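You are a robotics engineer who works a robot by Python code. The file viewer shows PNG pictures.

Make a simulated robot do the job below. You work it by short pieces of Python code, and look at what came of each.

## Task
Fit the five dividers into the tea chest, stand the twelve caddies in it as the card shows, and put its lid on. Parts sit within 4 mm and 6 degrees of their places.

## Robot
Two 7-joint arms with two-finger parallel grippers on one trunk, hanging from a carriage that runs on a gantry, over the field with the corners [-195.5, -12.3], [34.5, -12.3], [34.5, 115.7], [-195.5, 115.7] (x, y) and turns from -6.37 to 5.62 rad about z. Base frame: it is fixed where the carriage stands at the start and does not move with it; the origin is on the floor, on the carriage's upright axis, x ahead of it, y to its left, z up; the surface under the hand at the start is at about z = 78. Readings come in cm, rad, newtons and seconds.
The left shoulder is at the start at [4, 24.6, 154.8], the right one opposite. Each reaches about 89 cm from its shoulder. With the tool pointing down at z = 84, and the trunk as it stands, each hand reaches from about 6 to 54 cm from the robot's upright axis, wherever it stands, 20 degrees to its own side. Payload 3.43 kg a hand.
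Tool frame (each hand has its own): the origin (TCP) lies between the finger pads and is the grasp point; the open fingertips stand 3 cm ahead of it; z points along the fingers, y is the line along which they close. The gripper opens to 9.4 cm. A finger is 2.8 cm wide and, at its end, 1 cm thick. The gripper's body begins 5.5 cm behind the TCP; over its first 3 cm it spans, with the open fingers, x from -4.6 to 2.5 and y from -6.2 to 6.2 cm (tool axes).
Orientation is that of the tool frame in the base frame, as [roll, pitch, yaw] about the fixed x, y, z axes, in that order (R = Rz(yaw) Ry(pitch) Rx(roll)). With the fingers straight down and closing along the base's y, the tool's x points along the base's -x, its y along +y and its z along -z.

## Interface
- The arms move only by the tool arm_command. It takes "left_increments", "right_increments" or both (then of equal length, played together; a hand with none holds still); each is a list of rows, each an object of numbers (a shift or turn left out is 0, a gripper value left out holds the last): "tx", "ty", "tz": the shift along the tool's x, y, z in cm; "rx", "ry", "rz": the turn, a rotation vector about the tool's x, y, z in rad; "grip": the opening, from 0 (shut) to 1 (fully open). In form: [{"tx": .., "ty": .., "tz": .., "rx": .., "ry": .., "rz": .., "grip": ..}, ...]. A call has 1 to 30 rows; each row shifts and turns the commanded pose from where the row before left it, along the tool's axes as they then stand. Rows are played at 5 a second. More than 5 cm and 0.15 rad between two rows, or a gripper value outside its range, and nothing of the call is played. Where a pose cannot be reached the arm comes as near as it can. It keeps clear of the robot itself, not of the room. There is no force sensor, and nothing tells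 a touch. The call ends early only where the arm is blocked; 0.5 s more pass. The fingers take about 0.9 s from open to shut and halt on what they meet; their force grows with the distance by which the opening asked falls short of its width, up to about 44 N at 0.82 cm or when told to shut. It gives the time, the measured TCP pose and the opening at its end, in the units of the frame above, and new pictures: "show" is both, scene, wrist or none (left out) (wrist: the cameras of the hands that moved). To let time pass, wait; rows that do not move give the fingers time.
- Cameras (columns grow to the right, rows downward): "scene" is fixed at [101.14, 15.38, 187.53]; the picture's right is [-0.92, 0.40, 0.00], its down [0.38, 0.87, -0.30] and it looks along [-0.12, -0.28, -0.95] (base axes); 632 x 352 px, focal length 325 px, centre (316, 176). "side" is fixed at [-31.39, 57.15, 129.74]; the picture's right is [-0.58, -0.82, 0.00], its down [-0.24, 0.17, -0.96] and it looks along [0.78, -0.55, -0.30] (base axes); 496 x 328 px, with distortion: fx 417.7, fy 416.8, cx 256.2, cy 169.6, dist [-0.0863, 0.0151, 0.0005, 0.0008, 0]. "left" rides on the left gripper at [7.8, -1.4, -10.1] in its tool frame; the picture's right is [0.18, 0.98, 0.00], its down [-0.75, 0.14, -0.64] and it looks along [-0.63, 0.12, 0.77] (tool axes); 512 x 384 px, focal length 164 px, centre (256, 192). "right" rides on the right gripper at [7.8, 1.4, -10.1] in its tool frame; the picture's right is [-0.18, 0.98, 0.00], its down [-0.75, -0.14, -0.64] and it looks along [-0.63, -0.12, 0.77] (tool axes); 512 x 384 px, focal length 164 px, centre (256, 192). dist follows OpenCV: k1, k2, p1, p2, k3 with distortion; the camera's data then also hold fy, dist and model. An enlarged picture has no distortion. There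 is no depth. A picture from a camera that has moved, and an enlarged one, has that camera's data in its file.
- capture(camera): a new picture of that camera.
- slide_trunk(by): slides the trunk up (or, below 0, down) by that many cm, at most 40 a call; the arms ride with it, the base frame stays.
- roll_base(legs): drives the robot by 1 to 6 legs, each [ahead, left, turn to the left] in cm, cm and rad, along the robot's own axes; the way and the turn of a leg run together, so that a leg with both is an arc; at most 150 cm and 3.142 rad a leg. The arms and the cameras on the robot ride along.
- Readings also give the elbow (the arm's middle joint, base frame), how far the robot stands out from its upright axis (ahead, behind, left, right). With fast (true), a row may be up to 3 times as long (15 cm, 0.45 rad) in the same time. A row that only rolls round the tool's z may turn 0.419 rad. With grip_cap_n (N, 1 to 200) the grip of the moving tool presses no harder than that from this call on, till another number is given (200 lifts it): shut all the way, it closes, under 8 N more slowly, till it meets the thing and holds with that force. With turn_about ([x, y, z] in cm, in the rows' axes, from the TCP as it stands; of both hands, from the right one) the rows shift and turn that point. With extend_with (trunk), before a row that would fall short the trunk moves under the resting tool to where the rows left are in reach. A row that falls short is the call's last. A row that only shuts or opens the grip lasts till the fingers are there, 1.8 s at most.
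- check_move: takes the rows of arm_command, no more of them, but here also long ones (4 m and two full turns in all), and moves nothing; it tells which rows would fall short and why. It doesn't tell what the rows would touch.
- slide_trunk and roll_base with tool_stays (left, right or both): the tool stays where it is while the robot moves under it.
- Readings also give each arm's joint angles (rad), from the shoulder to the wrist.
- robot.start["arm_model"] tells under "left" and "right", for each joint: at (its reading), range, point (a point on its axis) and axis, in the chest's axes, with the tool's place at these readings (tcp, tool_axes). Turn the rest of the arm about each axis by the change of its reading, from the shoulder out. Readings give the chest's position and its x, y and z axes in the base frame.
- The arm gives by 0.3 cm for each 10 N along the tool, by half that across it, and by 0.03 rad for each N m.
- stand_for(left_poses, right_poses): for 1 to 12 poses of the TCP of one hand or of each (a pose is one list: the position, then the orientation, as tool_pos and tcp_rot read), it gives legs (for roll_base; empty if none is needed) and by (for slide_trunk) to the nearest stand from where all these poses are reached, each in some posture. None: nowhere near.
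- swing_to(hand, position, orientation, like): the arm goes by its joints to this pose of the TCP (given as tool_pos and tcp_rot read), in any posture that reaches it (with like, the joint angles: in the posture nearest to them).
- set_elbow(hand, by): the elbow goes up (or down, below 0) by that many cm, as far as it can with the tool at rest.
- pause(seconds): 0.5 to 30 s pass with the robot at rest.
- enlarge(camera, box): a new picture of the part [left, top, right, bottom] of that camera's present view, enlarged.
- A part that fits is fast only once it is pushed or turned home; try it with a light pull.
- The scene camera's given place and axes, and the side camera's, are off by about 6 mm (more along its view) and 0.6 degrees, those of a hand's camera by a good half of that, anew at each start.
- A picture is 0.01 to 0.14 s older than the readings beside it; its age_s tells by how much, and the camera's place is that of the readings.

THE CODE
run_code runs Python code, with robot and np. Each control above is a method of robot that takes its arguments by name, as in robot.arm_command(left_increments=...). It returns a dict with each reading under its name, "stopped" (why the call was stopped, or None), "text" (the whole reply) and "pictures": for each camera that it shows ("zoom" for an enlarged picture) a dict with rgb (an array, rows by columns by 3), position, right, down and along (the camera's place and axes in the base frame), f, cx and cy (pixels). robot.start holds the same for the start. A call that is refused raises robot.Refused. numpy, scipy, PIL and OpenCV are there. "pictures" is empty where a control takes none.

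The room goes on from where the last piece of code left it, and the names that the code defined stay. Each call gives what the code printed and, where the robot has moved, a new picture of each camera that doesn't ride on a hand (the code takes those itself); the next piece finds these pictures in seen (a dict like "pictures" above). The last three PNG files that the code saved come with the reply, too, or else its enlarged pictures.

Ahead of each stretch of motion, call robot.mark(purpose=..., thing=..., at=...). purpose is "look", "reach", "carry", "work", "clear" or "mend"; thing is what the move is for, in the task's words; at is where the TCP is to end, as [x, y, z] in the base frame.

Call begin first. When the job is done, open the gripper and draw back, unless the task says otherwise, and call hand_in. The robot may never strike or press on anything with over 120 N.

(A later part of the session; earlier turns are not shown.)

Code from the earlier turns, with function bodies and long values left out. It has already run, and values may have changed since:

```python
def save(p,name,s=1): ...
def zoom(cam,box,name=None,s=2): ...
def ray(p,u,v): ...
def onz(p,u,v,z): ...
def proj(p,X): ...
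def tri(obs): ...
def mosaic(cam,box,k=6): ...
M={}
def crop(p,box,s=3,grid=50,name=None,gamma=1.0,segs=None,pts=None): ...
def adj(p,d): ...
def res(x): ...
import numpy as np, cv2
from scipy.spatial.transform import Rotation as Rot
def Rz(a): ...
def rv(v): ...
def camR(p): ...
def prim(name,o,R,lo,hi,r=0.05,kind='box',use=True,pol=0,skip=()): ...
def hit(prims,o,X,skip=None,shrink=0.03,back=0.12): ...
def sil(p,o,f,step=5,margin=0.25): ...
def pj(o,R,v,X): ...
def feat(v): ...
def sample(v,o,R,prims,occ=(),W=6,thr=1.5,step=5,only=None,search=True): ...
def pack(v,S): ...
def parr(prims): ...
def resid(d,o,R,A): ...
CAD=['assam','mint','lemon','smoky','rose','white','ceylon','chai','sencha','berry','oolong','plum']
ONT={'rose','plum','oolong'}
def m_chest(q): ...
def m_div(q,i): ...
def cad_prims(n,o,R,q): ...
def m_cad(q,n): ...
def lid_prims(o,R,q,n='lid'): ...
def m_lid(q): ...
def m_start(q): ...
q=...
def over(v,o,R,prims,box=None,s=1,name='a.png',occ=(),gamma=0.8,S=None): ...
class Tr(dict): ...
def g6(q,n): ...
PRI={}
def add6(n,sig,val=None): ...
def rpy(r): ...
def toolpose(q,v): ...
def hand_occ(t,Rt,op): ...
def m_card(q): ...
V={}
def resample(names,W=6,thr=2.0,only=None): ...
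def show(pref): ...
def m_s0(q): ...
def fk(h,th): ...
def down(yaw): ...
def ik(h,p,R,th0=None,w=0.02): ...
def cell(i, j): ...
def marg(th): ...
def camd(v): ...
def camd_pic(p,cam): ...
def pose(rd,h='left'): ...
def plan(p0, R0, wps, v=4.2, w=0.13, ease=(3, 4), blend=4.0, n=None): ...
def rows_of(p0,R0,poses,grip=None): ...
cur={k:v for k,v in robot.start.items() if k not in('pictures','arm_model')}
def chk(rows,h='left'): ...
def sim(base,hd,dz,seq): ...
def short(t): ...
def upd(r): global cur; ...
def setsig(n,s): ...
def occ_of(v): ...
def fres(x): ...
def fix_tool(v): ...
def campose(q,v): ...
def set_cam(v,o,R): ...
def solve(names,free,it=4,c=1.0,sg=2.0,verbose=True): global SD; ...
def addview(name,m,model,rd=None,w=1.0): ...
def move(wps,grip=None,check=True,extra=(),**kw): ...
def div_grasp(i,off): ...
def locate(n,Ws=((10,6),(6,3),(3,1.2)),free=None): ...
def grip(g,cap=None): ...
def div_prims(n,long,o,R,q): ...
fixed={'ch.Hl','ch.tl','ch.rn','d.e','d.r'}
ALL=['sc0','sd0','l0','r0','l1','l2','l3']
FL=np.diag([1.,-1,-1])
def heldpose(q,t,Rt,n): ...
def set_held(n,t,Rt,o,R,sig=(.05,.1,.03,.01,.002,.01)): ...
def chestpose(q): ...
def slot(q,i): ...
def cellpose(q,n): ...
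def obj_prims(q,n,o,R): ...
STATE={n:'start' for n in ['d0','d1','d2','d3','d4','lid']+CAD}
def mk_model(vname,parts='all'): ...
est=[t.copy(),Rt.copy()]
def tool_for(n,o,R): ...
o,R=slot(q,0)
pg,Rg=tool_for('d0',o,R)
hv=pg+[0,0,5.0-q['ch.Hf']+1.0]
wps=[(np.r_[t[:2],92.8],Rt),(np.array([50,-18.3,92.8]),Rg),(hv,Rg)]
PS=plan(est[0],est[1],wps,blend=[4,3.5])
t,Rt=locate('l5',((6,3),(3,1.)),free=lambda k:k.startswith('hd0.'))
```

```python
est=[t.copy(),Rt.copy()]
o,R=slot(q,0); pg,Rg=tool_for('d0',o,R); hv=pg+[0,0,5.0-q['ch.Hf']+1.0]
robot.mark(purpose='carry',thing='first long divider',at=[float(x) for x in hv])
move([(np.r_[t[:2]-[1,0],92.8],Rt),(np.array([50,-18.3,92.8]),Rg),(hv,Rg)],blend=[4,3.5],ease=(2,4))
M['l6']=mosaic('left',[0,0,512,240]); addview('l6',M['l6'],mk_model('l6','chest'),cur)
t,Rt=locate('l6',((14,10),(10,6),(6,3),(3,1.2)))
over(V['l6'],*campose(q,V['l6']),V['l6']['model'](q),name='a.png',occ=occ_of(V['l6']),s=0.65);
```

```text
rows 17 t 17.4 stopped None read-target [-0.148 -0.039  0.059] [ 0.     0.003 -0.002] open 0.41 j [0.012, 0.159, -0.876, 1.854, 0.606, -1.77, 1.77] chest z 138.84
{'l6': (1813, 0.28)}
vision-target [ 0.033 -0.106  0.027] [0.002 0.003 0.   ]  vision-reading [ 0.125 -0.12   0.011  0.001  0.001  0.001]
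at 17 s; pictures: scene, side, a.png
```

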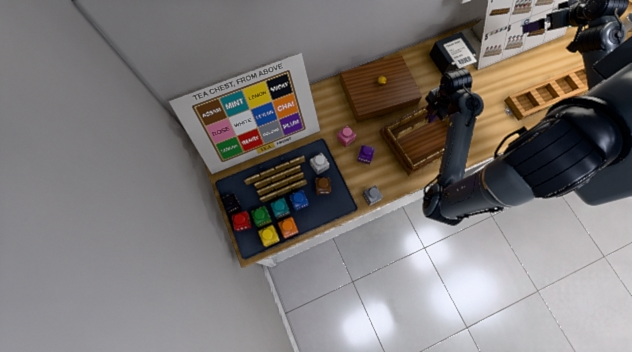

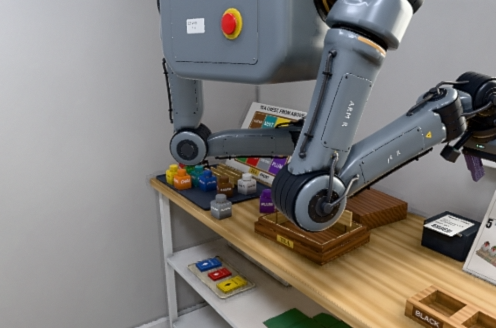

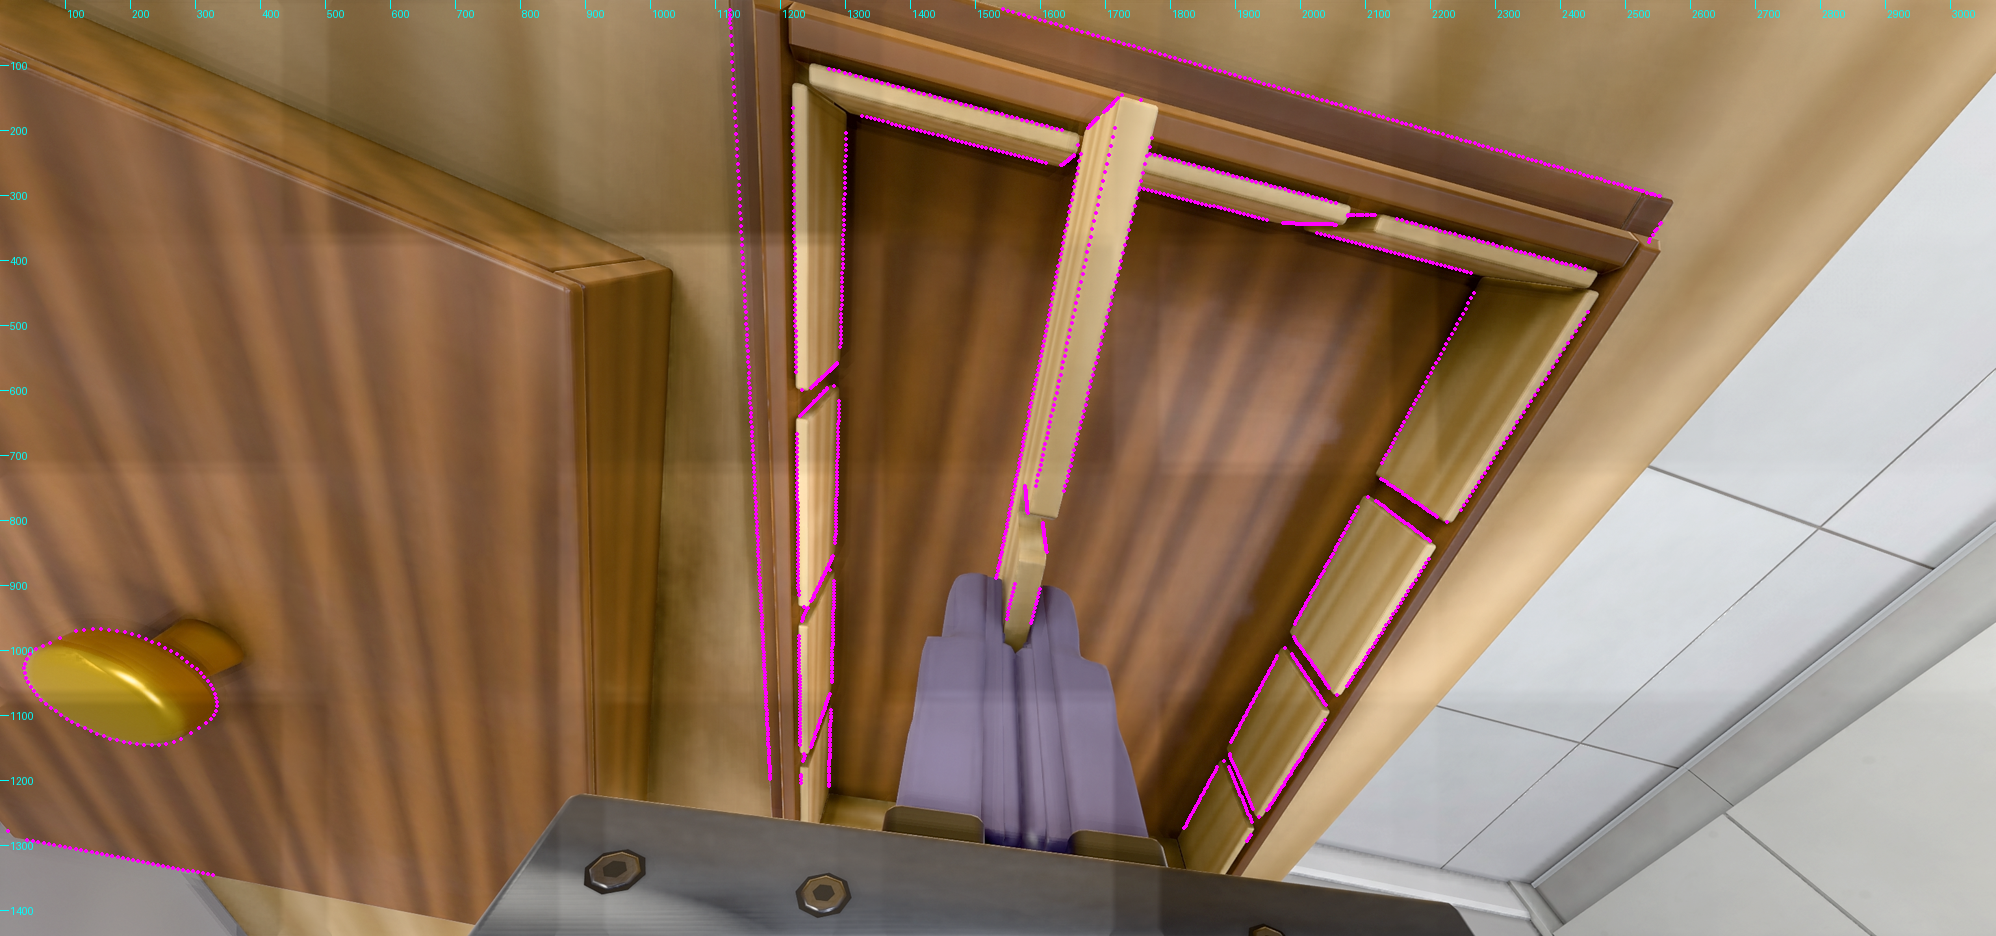

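```python
ALL=['sc0','sd0','l0','r0','l1','l2','l3','l5','l6']
fixed={'ch.Hl','ch.tl','d.e','d.r'}; PRI['ch.rn']=(0.04,0.03)
for W,c in[(4,1.5),(3,1.0)]:
    resample(ALL,W); solve(ALL,lambda k:k not in fixed and not k.startswith('vl4'),it=3,c=c)
for p in['zt','tt','ch.','d.','left','hd0','vl6','lid']: show(p)
M['sc6']=mosaic('scene',[375,100,480,160])
crop(M['l6'],[1150,0,2200,480],1.6,name='a.png',gamma=0.7)
crop(M['sc6'],[0,0,630,360],2.5,name='b.png',gamma=0.7);
```

```text
{'sc0': (3858, 0.3), 'sd0': (2723, 0.25), 'l0': (841, 0.16), 'r0': (1107, 0.14), 'l1': (3662, 0.18), 'l2': (3482, 0.16), 'l3': (1593, 0.21), 'l5': (1084, 0.11), 'l6': (1824, 0.13)}
{'sc0': (3823, 0.28), 'sd0': (2695, 0.23), 'l0': (859, 0.15), 'r0': (1113, 0.12), 'l1': (3662, 0.17), 'l2': (3490, 0.15), 'l3': (1613, 0.2), 'l5': (1084, 0.1), 'l6': (1822, 0.13)}
zt=78.036(0.047)
tt=0.447(0.019)
ch.x=45.283(0.060)  ch.y=-14.852(0.040)  ch.a=0.088(0.001)  ch.Ao=12.524(0.012)  ch.Bo=9.780(0.011)  ch.Ho=3.226(0.022)  ch.Aw=11.037(0.011)  ch.Bw=8.291(0.008)  ch.Hl=5.000(0.000)  ch.tn=0.298(0.003)  ch.Hn=4.733(0.018)  ch.Hf=0.858(0.018)  ch.p=5.495(0.006)  ch.w=0.609(0.009)  ch.tl=0.600(0.000)  ch.rn=0.069(0.011)
d.t=0.497(0.001)  d.h=4.097(0.011)  d.wn=0.595(0.006)  d.Ll=22.023(0.023)  d.Ls=16.540(0.018)  d.r=0.030(0.000)  d.e=0.010(0.000)
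left.0=-0.436(0.044)  left.1=-0.051(0.015)  left.2=0.228(0.040)  left.3=-0.000(0.001)  left.4=0.003(0.001)  left.5=-0.001(0.001)
hd0.0=-2.308(0.043)  hd0.1=0.006(0.012)  hd0.2=5.111(0.029)  hd0.3=-0.001(0.001)  hd0.4=-0.001(0.002)  hd0.5=0.001(0.001)
vl6.0=0.022(0.044)  vl6.1=-0.045(0.039)  vl6.2=0.012(0.026)  vl6.3=0.001(0.001)  vl6.4=0.000(0.001)  vl6.5=0.001(0.001)
lid.x=51.044(0.058)  lid.y=-38.908(0.038)  lid.a=-0.094(0.001)  lid.A=12.521(0.014)  lid.B=9.790(0.012)  lid.H=5.178(0.021)  lid.rk=1.503(0.011)  lid.Hk=8.217(0.033)  lid.Hk0=6.854(0.035)  lid.r=0.410(0.066)
at 17 s; pictures: a.png, b.png
```

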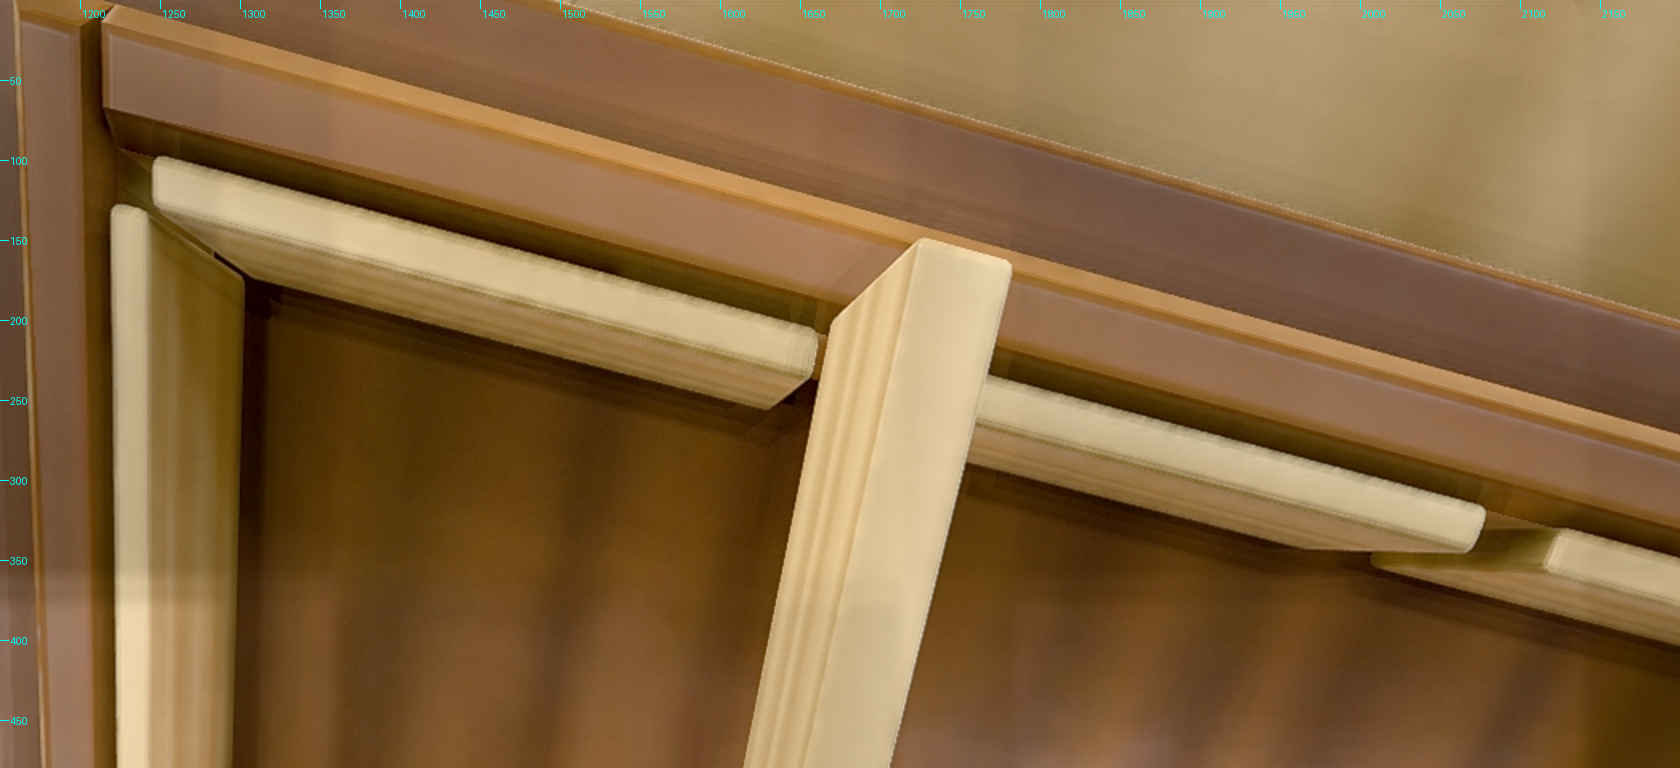

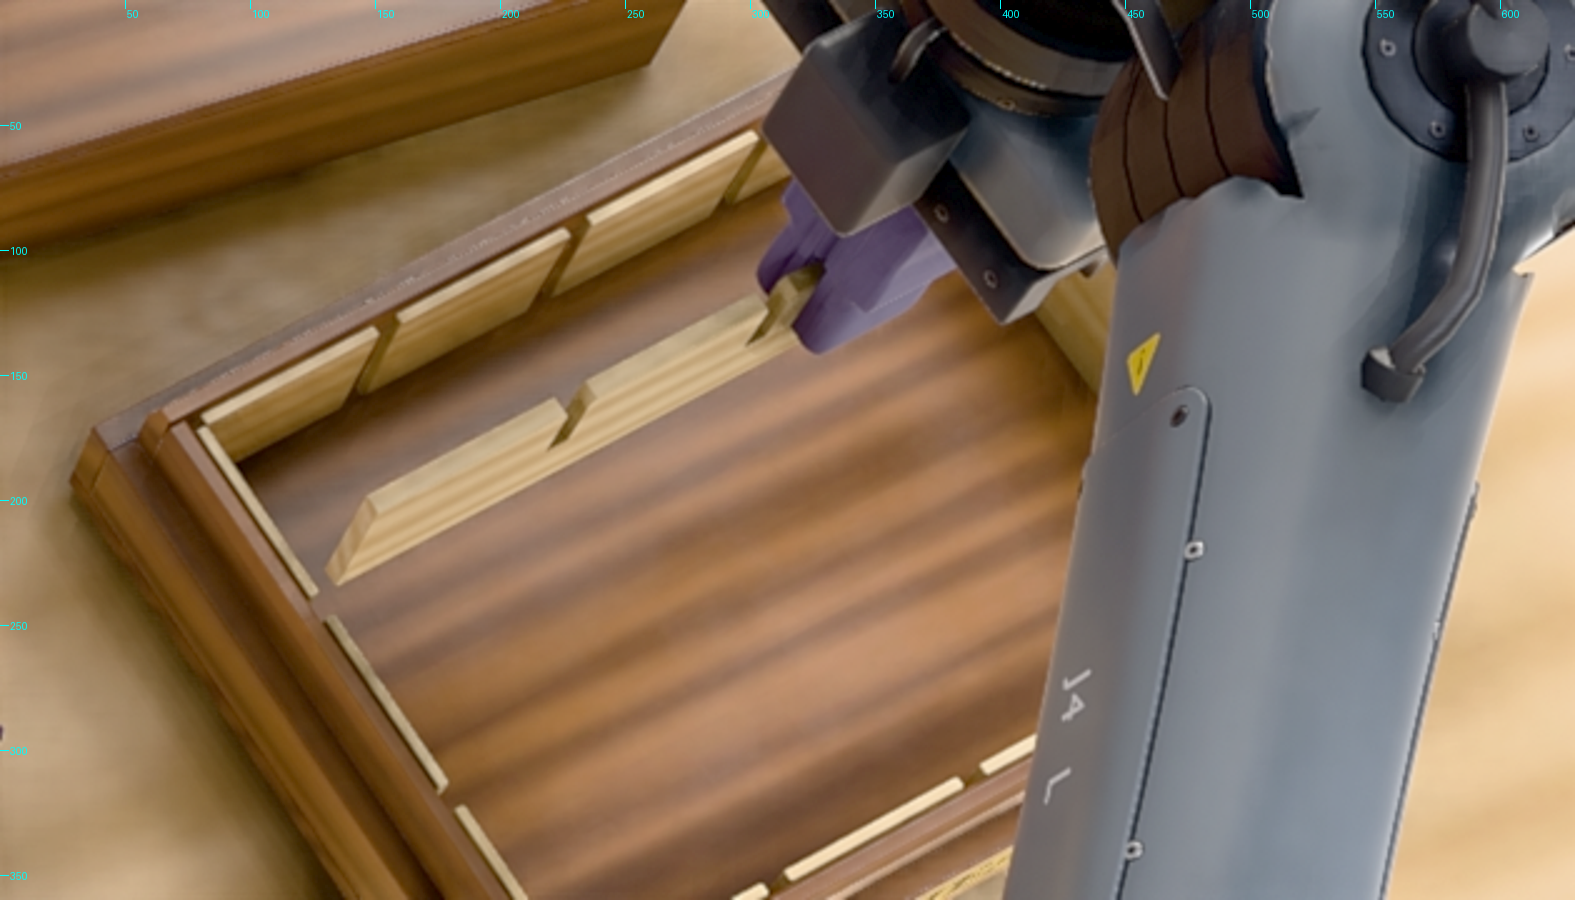

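```python
addview('sc6',M['sc6'],V['l6']['model'],cur)
mk=np.zeros(M['sc6']['rgb'].shape[:2],bool); mk[:,:295]=True; mk[170:,:395]=True; V['sc6']['mask']=mk
def rel(n,vname,target):
    t,Rt=toolpose(q,V[vname]); o,R=heldpose(q,t,Rt,n); so,sR=target
    d=sR.T@(o-so); a=Rot.from_matrix(sR.T@R).as_rotvec(); print(n,'offset in slot frame',d,'turn',a.round(4)); return d,a
rel('d0','l6',slot(q,0))
resample(['sc6'],4); v=V['sc6']; r_=resid(v['d'],*campose(q,v),parr(v['model'](q)))
def edge_stats(vn,pref):
    v=V[vn]; r_=resid(v['d'],*campose(q,v),parr(v['model'](q)))
    for s_ in v['S']:
        if s_['name'].startswith(pref):
            m=v['d']['i']==s_['i']; key=[tuple(int(x) for x in np.where(e==1,0,u)) for u,e in zip(s_['U'],s_['E'])]; rr=r_[m]
            print(' ',s_['name'],{k:(sum(a==k for a in key),round(float(np.median([x for a,x in zip(key,rr) if a==k])),2)) for k in set(key)})
edge_stats('sc6',('d0','ch.n'))
solve(['sc6','l6'],lambda k:k.startswith(('vl6.','hd0.')),it=3,c=1.0); show('hd0'); rel('d0','l6',slot(q,0))
edge_stats('l6',('d0','ch.n'))
```

```text
d0 offset in slot frame [-0.021  0.106  5.217] turn [-0.001 -0.002  0.   ]
  ch.ny-1.1 {(1, 0, -1): (1, -4.07), (0, -1, 1): (12, 0.05), (-1, 1, 0): (5, 0.09), (1, -1, 0): (2, -3.32), (0, 1, -1): (12, 0.34)}
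  ch.ny-1.2 {(-1, 0, 1): (1, -0.1), (1, 0, -1): (1, 0.33), (0, -1, 1): (13, 0.09), (-1, 1, 0): (10, 0.12), (1, -1, 0): (8, -3.42), (0, 1, -1): (13, 0.09)}
  ch.ny-1.3 {(0, 1, -1): (9, 0.3), (-1, 0, 1): (1, -0.08), (0, -1, 1): (13, -0.06), (-1, 1, 0): (10, -0.05)}
  ch.ny1.1 {(1, -1, 0): (1, 3.85)}
  ch.ny1.2 {(-1, 0, 1): (1, 0.2), (0, -1, 1): (13, 0.07)}
  ch.nx1.0 {(-1, 0, 1): (13, -0.17)}
  ch.nx1.1 {(-1, 0, 1): (13, 0.04)}
  ch.nx1.2 {(-1, 0, 1): (6, -0.01), (0, -1, 1): (1, 0.03)}
  d0.t0 {(1, -1, 0): (5, 0.06), (-1, 1, 0): (5, -0.05)}
  d0.top0 {(0, -1, -1): (14, 1.51), (-1, 1, 0): (1, -0.3), (-1, 0, -1): (1, -0.49), (0, 1, 1): (14, 0.3)}
  d0.top1 {(0, -1, -1): (11, 3.2), (0, 1, 1): (12, 0.1)}
  d0.b {(0, -1, -1): (35, -0.1), (-1, 1, 0): (4, -0.1), (-1, 0, -1): (1, -1.16)}
{'sc6': (337, 0.12), 'l6': (1822, 0.12)}
hd0.0=-2.313(0.006)  hd0.1=0.006(0.005)  hd0.2=5.108(0.021)  hd0.3=-0.001(0.001)  hd0.4=-0.001(0.002)  hd0.5=0.001(0.001)
d0 offset in slot frame [-0.026  0.106  5.221] turn [-0.001 -0.002  0.   ]
  ch.ny-1.0 {(1, 0, 1): (1, -0.09), (0, 1, -1): (45, -0.02), (1, 1, 0): (34, -0.15), (0, -1, 1): (45, -0.15)}
  ch.ny-1.1 {(1, 0, 1): (1, -0.13), (1, 1, 0): (32, -0.01), (0, -1, 1): (42, -0.03), (-1, 0, -1): (1, 0.46), (-1, -1, 0): (32, 0.11), (0, 1, -1): (42, -0.02)}
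  ch.ny-1.2 {(1, 0, 1): (1, -0.28), (1, 1, 0): (28, -0.13), (0, -1, 1): (37, -0.24), (-1, 0, -1): (1, 0.65), (-1, -1, 0): (4, 0.67), (0, 1, -1): (37, -0.34)}
  ch.ny-1.3 {(-1, -1, 0): (2, 2.48), (0, 1, -1): (32, 0.04), (0, -1, 1): (6, -0.04)}
  ch.nx-1.0 {(-1, 0, 1): (46, 0.15), (1, 0, -1): (46, 0.09), (1, 1, 0): (34, 0.02), (0, 1, 1): (1, 0.39)}
  ch.nx-1.1 {(-1, 0, 1): (40, 0.12), (1, 0, -1): (34, 0.06), (1, 1, 0): (33, 0.03), (0, 1, 1): (1, 0.35)}
  ch.nx-1.2 {(-1, -1, 0): (3, 2.07), (-1, 0, 1): (40, 0.02), (1, 0, -1): (40, 0.07)}
  ch.ny1.0 {(0, -1, -1): (33, -0.05), (1, 0, 1): (1, 0.05), (1, -1, 0): (28, 0.22), (0, 1, 1): (38, 0.01)}
  ch.ny1.1 {(0, -1, -1): (36, 0.08), (1, 0, 1): (1, 0.21), (-1, 0, -1): (1, 0.13), (-1, 1, 0): (27, -0.04), (1, -1, 0): (27, -0.06), (0, 1, 1): (36, 0.11)}
  ch.ny1.2 {(0, -1, -1): (32, 0.11), (1, 0, 1): (1, 0.17), (-1, 0, -1): (1, 0.27), (-1, 1, 0): (25, -0.01), (1, -1, 0): (25, 0.11), (0, 1, 1): (32, 0.1)}
  ch.ny1.3 {(0, -1, -1): (27, 0.17), (-1, 1, 0): (22, -0.11), (-1, 0, -1): (1, 0.22), (0, 1, 1): (5, 0.15)}
  d0.t2 {(1, -1, 0): (18, -0.09)}
  d0.top2 {(0, 1, -1): (3, 1.34), (0, -1, 1): (10, 0.12)}
  d0.t3 {(1, 1, 0): (18, -0.11), (-1, 1, 0): (17, -0.27)}
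  d0.top3 {(1, 0, 1): (1, 0.21), (0, 1, -1): (33, 0.61), (1, 1, 0): (1, -1.59), (0, -1, 1): (55, 0.15)}
  d0.b {(0, 1, -1): (92, 0.01), (1, 1, 0): (17, 0.04)}
at 17 s; pictures: none, as the robot has not moved
```

```python
t,Rt=toolpose(q,V['l6']); est=[t.copy(),Rt.copy()]
pg,Rg=tool_for('d0',*slot(q,0))
robot.mark(purpose='carry',thing='first long divider',at=[float(x) for x in pg])
move([(pg+[0,0,4.8],Rg),(pg+[0,0,4.2],Rg)],v=0.6,ease=(1,1),check=False,blend=0.2)
NV=[6]
def look(box,parts,Ws=((6,3),(3,1.)),free=None,only=None):
    NV[0]+=1; n='l%d'%NV[0]; M[n]=mosaic('left',box); addview(n,M[n],mk_model(n,parts),cur); V[n]['only']=only
    t,Rt=locate(n,Ws,free); est[0],est[1]=t.copy(),Rt.copy(); return n
def ov(n,name='a.png',s=0.8,box=None): over(V[n],*campose(q,V[n]),V[n]['model'](q),name=name,occ=occ_of(V[n]),s=s,box=box)
n=look([180,0,430,205],'chest',free=lambda k:k.startswith('hd0.')); show('hd0'); rel('d0',n,slot(q,0)); ov(n)
```

```text
rows 3 t 18.3 stopped None read-target [0.035 0.152 0.086] [-0.     0.002 -0.003] open 0.41 j [-0.005, 0.15, -0.866, 1.831, 0.607, -1.74, 1.756] chest z 138.84
{'l7': (1662, 0.13)}
vision-target [0.06  0.039 0.05 ] [ 0.001  0.003 -0.001]  vision-reading [-0.037 -0.058 -0.004  0.     0.     0.001]
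hd0.0=-2.313(0.006)  hd0.1=0.007(0.007)  hd0.2=5.111(0.022)  hd0.3=-0.001(0.001)  hd0.4=-0.000(0.002)  hd0.5=0.000(0.001)
d0 offset in slot frame [-0.051 -0.041  4.241] turn [-0.001 -0.003 -0.   ]
at 18 s; pictures: scene, side, a.png
```

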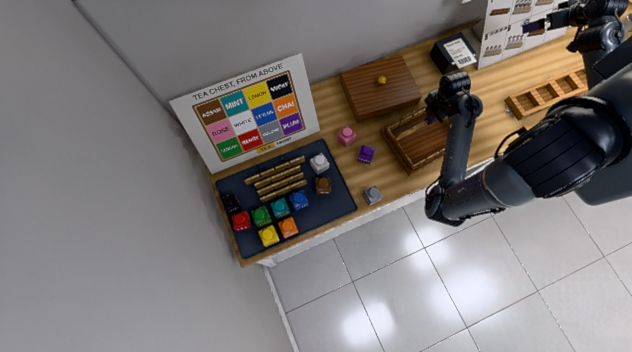

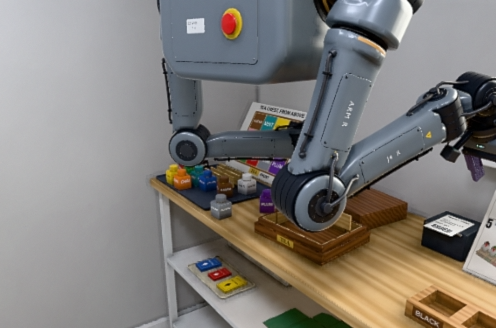

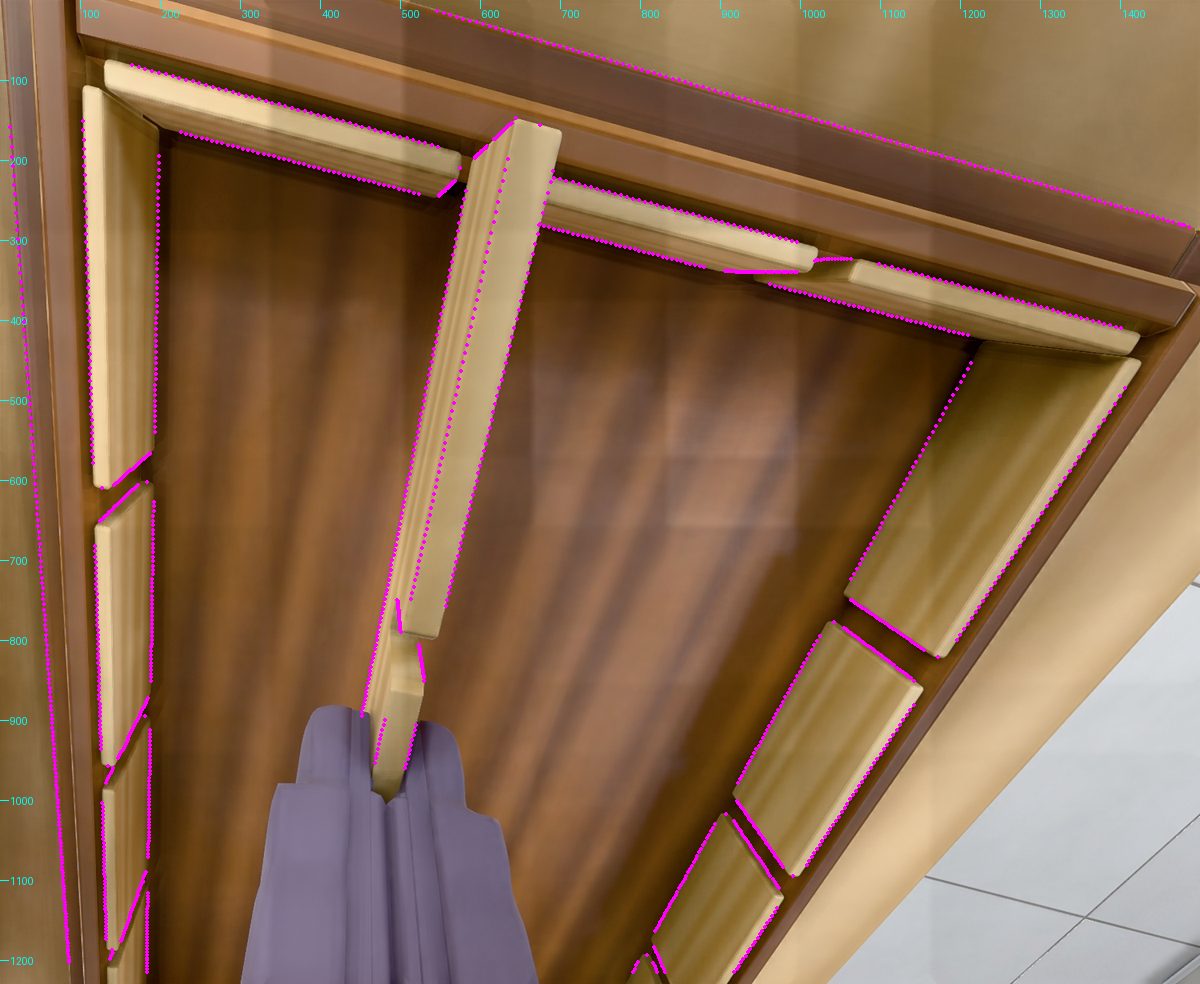

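```python
pg,Rg=tool_for('d0',*slot(q,0))
Rh=rv(0.5*Rot.from_matrix(Rg@est[1].T).as_rotvec())@est[1]
move([(pg+[0,0,4.05],Rh),(pg+[0,0,3.1],Rh)],v=0.35,ease=(0,1),check=False,blend=0.05)
n=look([180,0,430,205],'chest',free=lambda k:k.startswith('hd0.')); show('hd0'); rel('d0',n,slot(q,0)); ov(n)
```

```text
rows 4 t 19.3 stopped None read-target [-0.034  0.074 -0.087] [-0.002 -0.004 -0.003] open 0.41 j [-0.012, 0.14, -0.862, 1.796, 0.607, -1.705, 1.751] chest z 138.84
{'l8': (1640, 0.13)}
vision-target [-0.004  0.02  -0.038] [-0.003 -0.006 -0.   ]  vision-reading [-0.034 -0.095  0.04  -0.    -0.001  0.002]
hd0.0=-2.313(0.006)  hd0.1=0.006(0.007)  hd0.2=5.110(0.022)  hd0.3=-0.001(0.001)  hd0.4=-0.000(0.002)  hd0.5=0.000(0.001)
d0 offset in slot frame [-0.021 -0.007  3.074] turn [ 0.003  0.004 -0.   ]
at 19 s; pictures: scene, side, a.png
```

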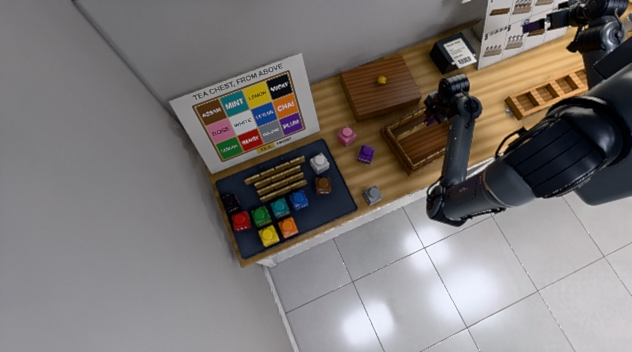

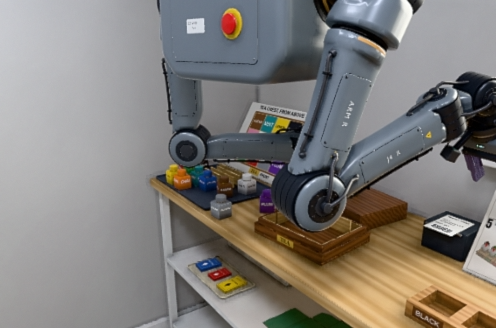

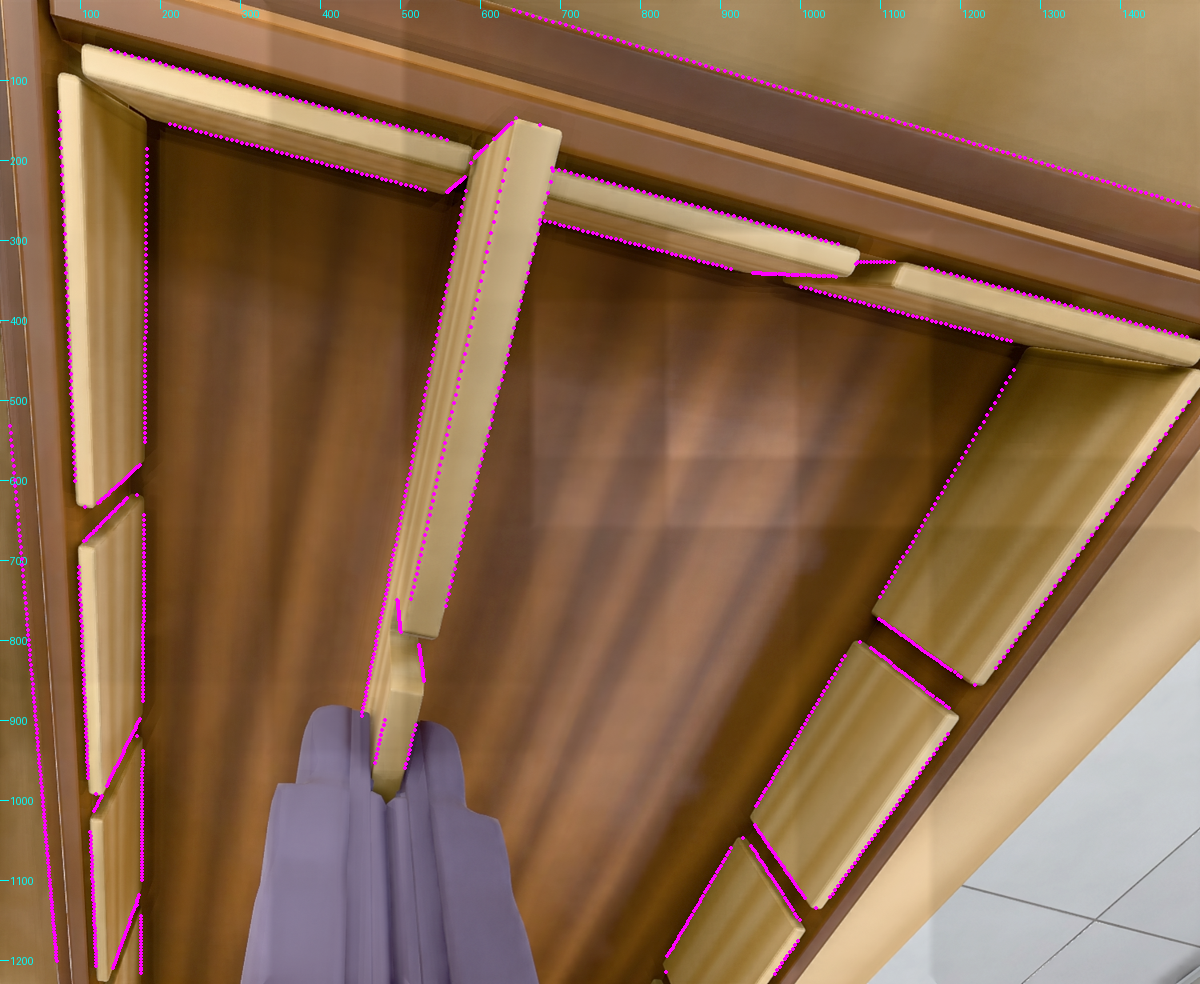

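```python
pg,Rg=tool_for('d0',*slot(q,0))
Rh=rv(0.7*Rot.from_matrix(Rg@est[1].T).as_rotvec())@est[1]
move([(pg+[0,0,-0.12],Rh)],v=1.0,ease=(1,2),check=False)
n=look([180,0,430,205],'chest',free=lambda k:k.startswith('hd0.')); show('hd0'); rel('d0',n,slot(q,0)); ov(n)
```

```text
rows 5 t 20.5 stopped None read-target [ 0.077 -0.007  0.045] [-0.001  0.001 -0.003] open 0.41 j [-0.056, 0.091, -0.805, 1.707, 0.595, -1.607, 1.698] chest z 138.85
{'l9': (1286, 0.12)}
vision-target [ 0.032 -0.008  0.041] [-0.002 -0.002 -0.001]  vision-reading [-0.09  -0.009 -0.02  -0.001 -0.001  0.002]
hd0.0=-2.310(0.009)  hd0.1=0.003(0.007)  hd0.2=5.111(0.023)  hd0.3=-0.002(0.001)  hd0.4=-0.001(0.002)  hd0.5=0.001(0.001)
d0 offset in slot frame [-0.042  0.028 -0.074] turn [ 0.002  0.003 -0.002]
at 21 s; pictures: scene, side, a.png
```

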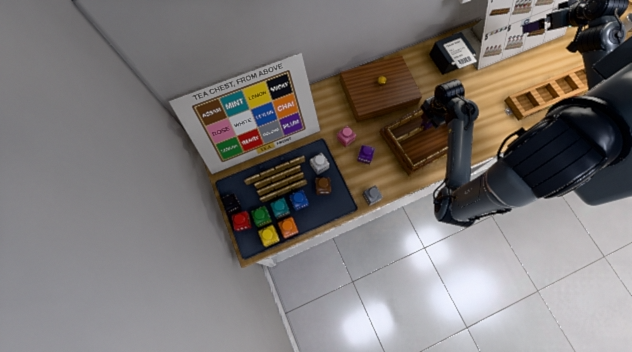

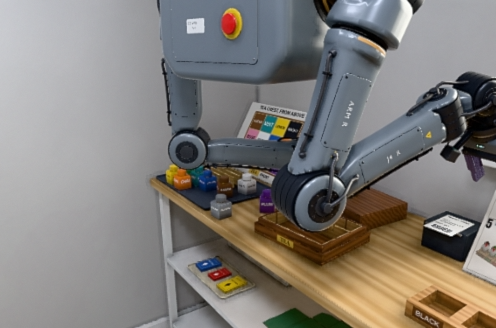

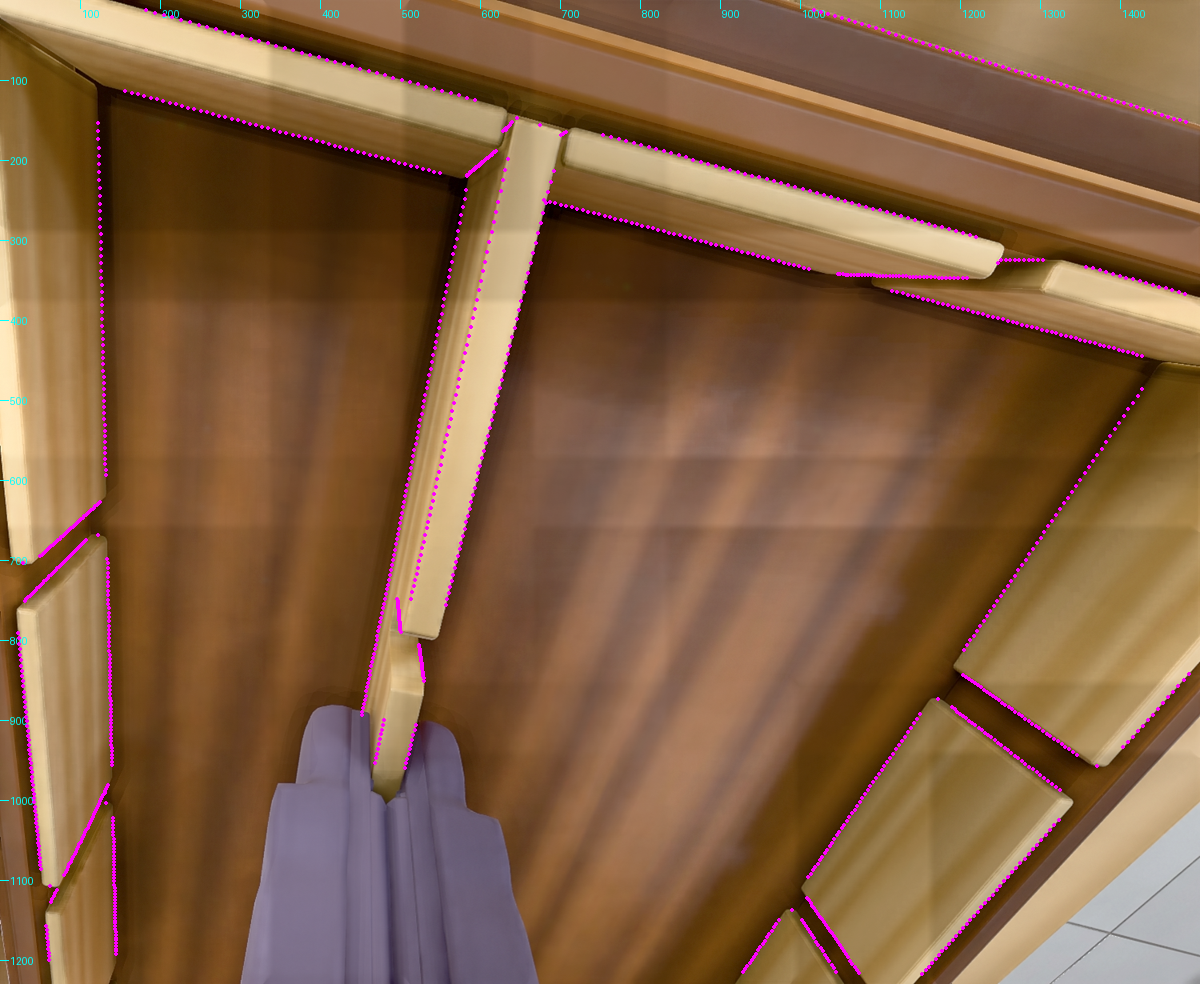

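```python
def place_state(n):
    STATE[n]='in'; add6('i'+n,[.05,.05,.1,.01,.005,.005] if n not in CAD else [.1,.1,.1,.005,.005,.03])
def run(pre,wps,**kw):
    PS=plan(est[0],est[1],wps,**{k:v for k,v in kw.items() if k in('v','w','ease','blend','n')}); rows=list(pre)+rows_of(est[0],est[1],PS,kw.get('grip'))+list(kw.get('post',()))
    assert len(rows)<=30,len(rows)
    if kw.get('check',True):
        tx=robot.check_move(left_increments=rows)['text']
        if 'every row' not in tx: raise RuntimeError(tx)
    a=dict(left_increments=rows)
    if kw.get('cap'): a['grip_cap_n']=kw['cap']
    r=upd(robot.arm_command(**a)); est[0],est[1]=PS[-1][0].copy(),PS[-1][1].copy()
    p,R=pose(cur); print('rows',len(rows),'t',r['t'],'stopped',r['stopped'],'read-target',p-est[0],Rot.from_matrix(R@est[1].T).as_rotvec(),'open',r['left_opening'],'j',r['left_joint angles'],'chest z',r['chest position'][2])
    if r['stopped'] or 'short' in r['text']: print(r['text']); raise RuntimeError('stopped')
    return r
def L(x): return [round(float(a),2) for a in x]
OPD=1.6/9.43
g,Rg=div_grasp(1,2.3); print(g)
robot.mark(purpose='clear',thing='first long divider',at=L(est[0]))
grip(OPD); place_state('d0')
robot.mark(purpose='reach',thing='second long divider',at=L(g))
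run([],[(np.r_[est[0][:2],90.8],est[1]),(np.r_[g[:2],90.8],Rg),(g,Rg)],blend=[3.3,3.5],ease=(2,5))
n=look([170,0,400,215],'tray',Ws=((10,6),(6,3),(3,1.))); print('from grasp',est[0]-g); ov(n)
```

```text
[ 97.179 -24.076  83.58 ]
t 21.3 open 1.61 None
rows 20 t 25.6 stopped None read-target [-0.029  0.056 -0.32 ] [-0.005  0.002  0.002] open 1.61 j [0.405, 0.22, 0.571, 0.995, 0.325, -1.445, 0.475] chest z 138.84
{'l10': (1177, 0.38)}
vision-target [-0.078  0.169 -0.232] [-0.     0.003  0.003]  vision-reading [-0.073  0.087  0.034  0.003  0.     0.001]
from grasp [-0.078  0.169 -0.232]
at 26 s; pictures: scene, side, a.png
```

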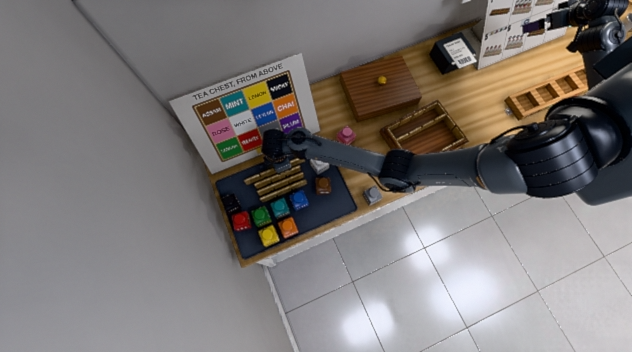

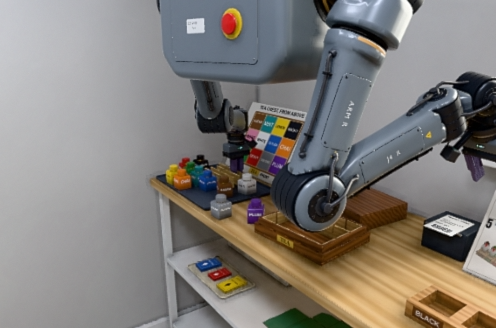

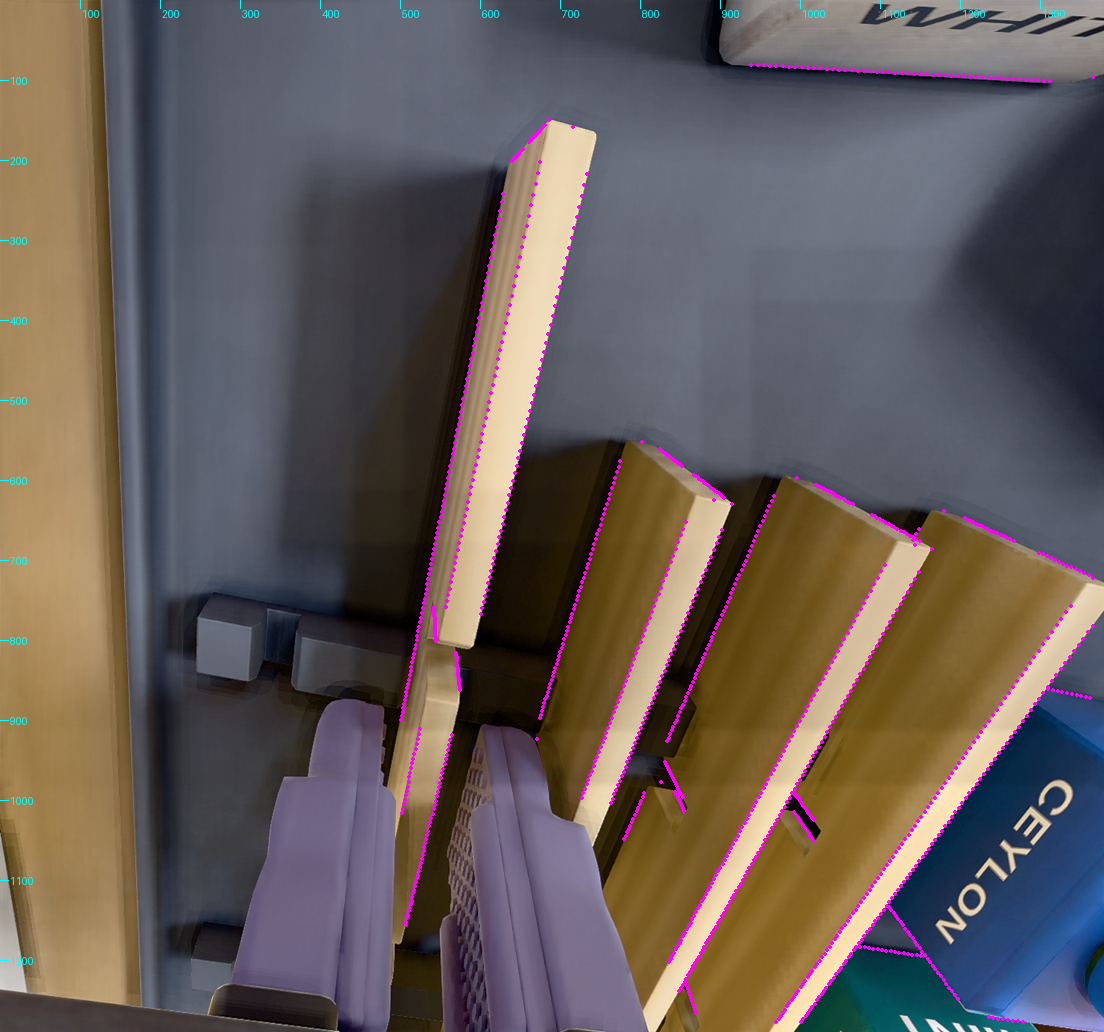

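```python
M['sd10']=mosaic('side',[150,140,400,272])
M['sc10']=mosaic('scene',[290,90,480,220])
save(M['sd10'],'a.png'); save(M['sc10'],'b.png')
print(cur['text'])
```

```text
t: 25.6
left_tool_pos: [97.15, -24.02, 83.26]
left_tcp_rot: [-3.137, -0.002, -3.138]
left_opening: 1.61
left_joint angles: [0.405, 0.22, 0.571, 0.995, 0.325, -1.445, 0.475]
left_elbow: [70.63, -0.3, 109.87]
right_tool_pos: [3.81, -26.31, 105.31]
right_tcp_rot: [3.141, 0.545, 1.392]
right_opening: 9.41
right_joint angles: [-0.393, -0.18, 0.339, 2.506, 0.194, -1.531, -0.232]
right_elbow: [14.06, 15.78, 106.75]
left joints allow a turn about the tool's z of: [6.283, -4.712]
trunk travel left (down, up): [-62.1, 16.0]
robot x, y, heading: [34.84, 12.95, -1.4]
stands out: [52.3, 14.2, 60.8, 43.3]
chest position: [34.54, 12.78, 138.84]
chest axes: [[0.172, -0.9851, 0.0], [0.9851, 0.172, 0.0], [0.0, 0.0, 1.0]]
at 26 s; pictures: a.png, b.png
```

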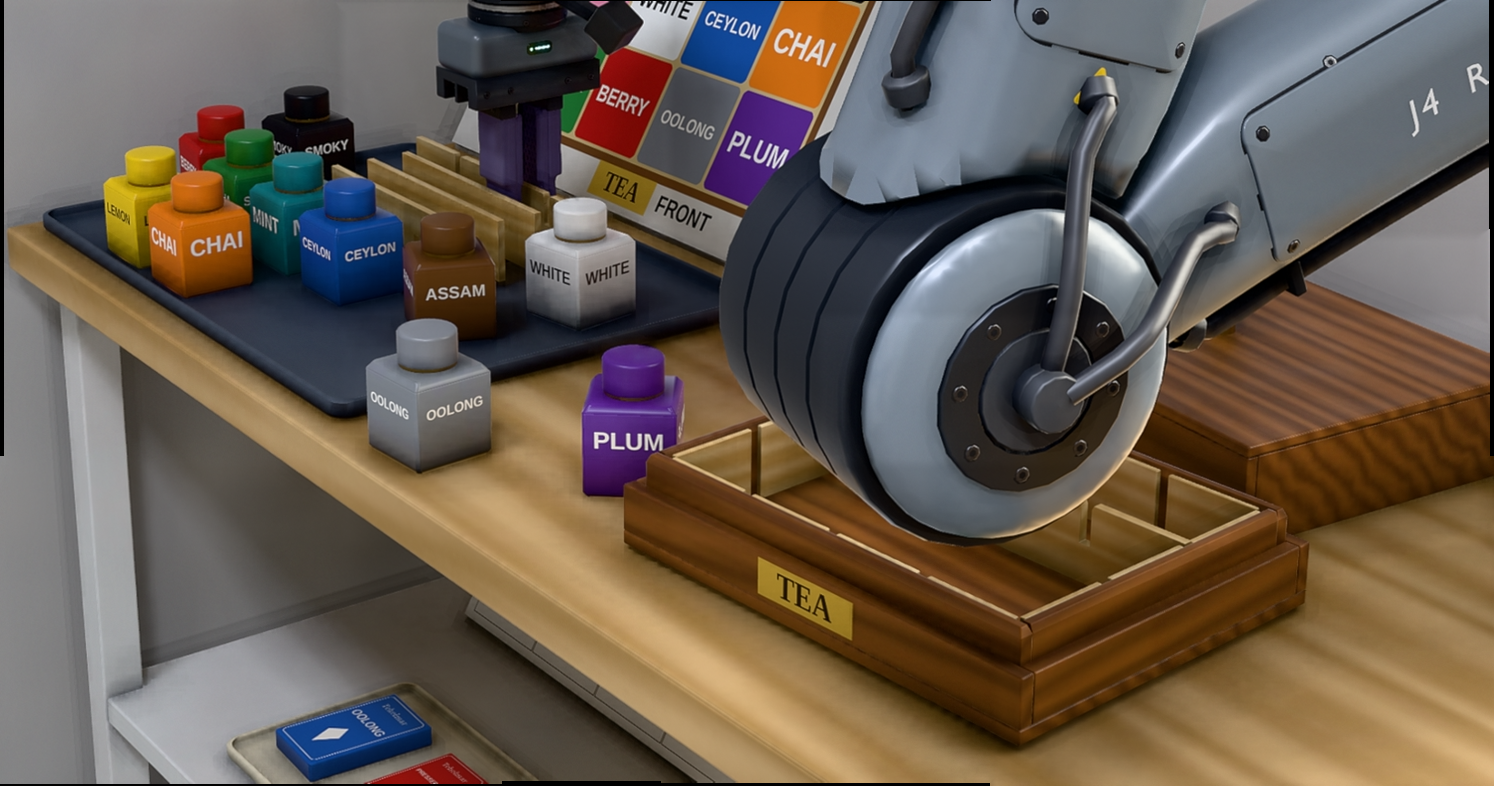

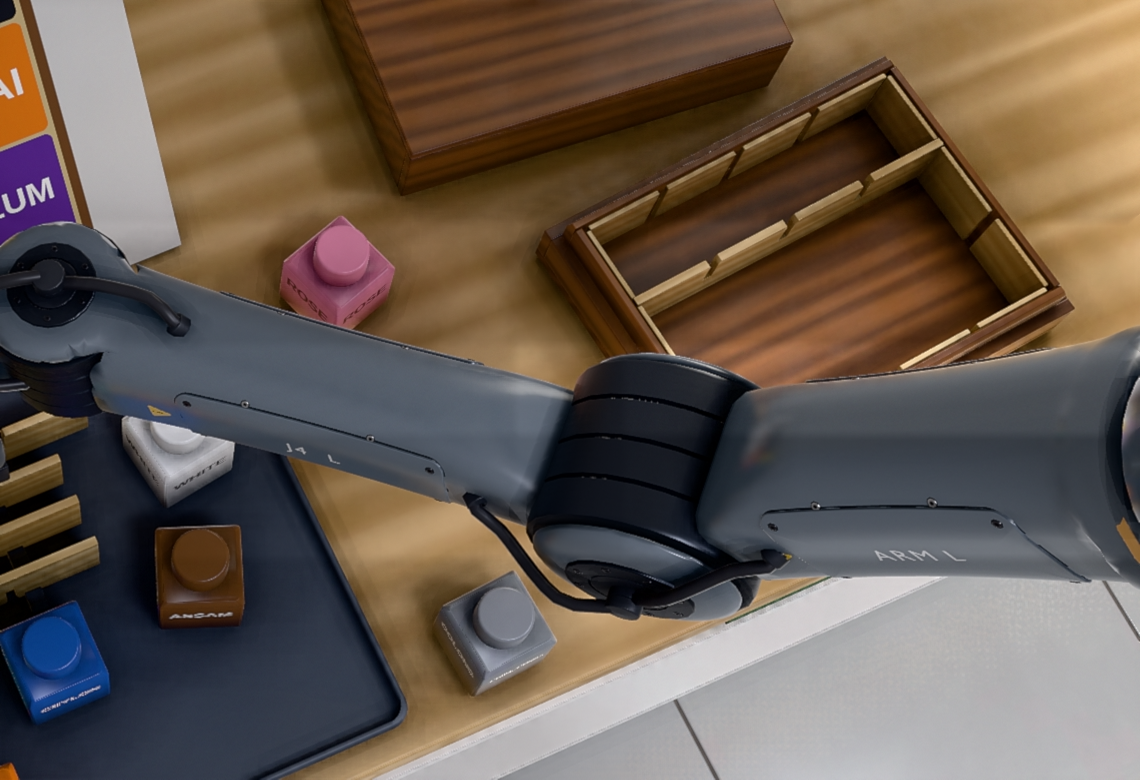

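```python
addview('sd10',M['sd10'],mk_model('sd10'),cur); addview('sc10',M['sc10'],V['sd10']['model'],cur)
pn=onz(camd(V['sd10']),633,355,q['zt']+q['c.hc']); print('plum now',pn,'was',q['plum.x'],q['plum.y'])
ov('sd10','a.png',1); ov('sc10','b.png',1.3)
PS_=plan(np.array([43.3,-17.9,84]),down(np.pi+.088),[(np.array([43.3,-17.9,90.8]),down(np.pi+.088)),(np.r_[g[:2],90.8],Rg),(g,Rg)],blend=[3.3,3.5],ease=(2,5)); print(np.array([p for p,_ in PS_]).round(1))
```

```text
plum now [63.215 -9.037 84.718] was 67.85229657530364 -16.753923800129854
[[ 43.3 -17.9  85. ]
 [ 43.3 -17.9  88. ]
 [ 45.7 -18.2  90.7]
 [ 49.6 -18.6  90.8]
 [ 53.6 -19.1  90.8]
 [ 57.6 -19.5  90.8]
 [ 61.5 -20.   90.8]
 [ 65.5 -20.4  90.8]
 [ 69.4 -20.9  90.8]
 [ 73.4 -21.3  90.8]
 [ 77.3 -21.8  90.8]
 [ 81.3 -22.3  90.8]
 [ 85.2 -22.7  90.8]
 [ 89.2 -23.2  90.8]
 [ 93.2 -23.6  90.8]
 [ 96.4 -24.   89.8]
 [ 97.2 -24.1  87.2]
 [ 97.2 -24.1  85.2]
 [ 97.2 -24.1  84. ]
 [ 97.2 -24.1  83.6]]
at 26 s; pictures: a.png, b.png
```

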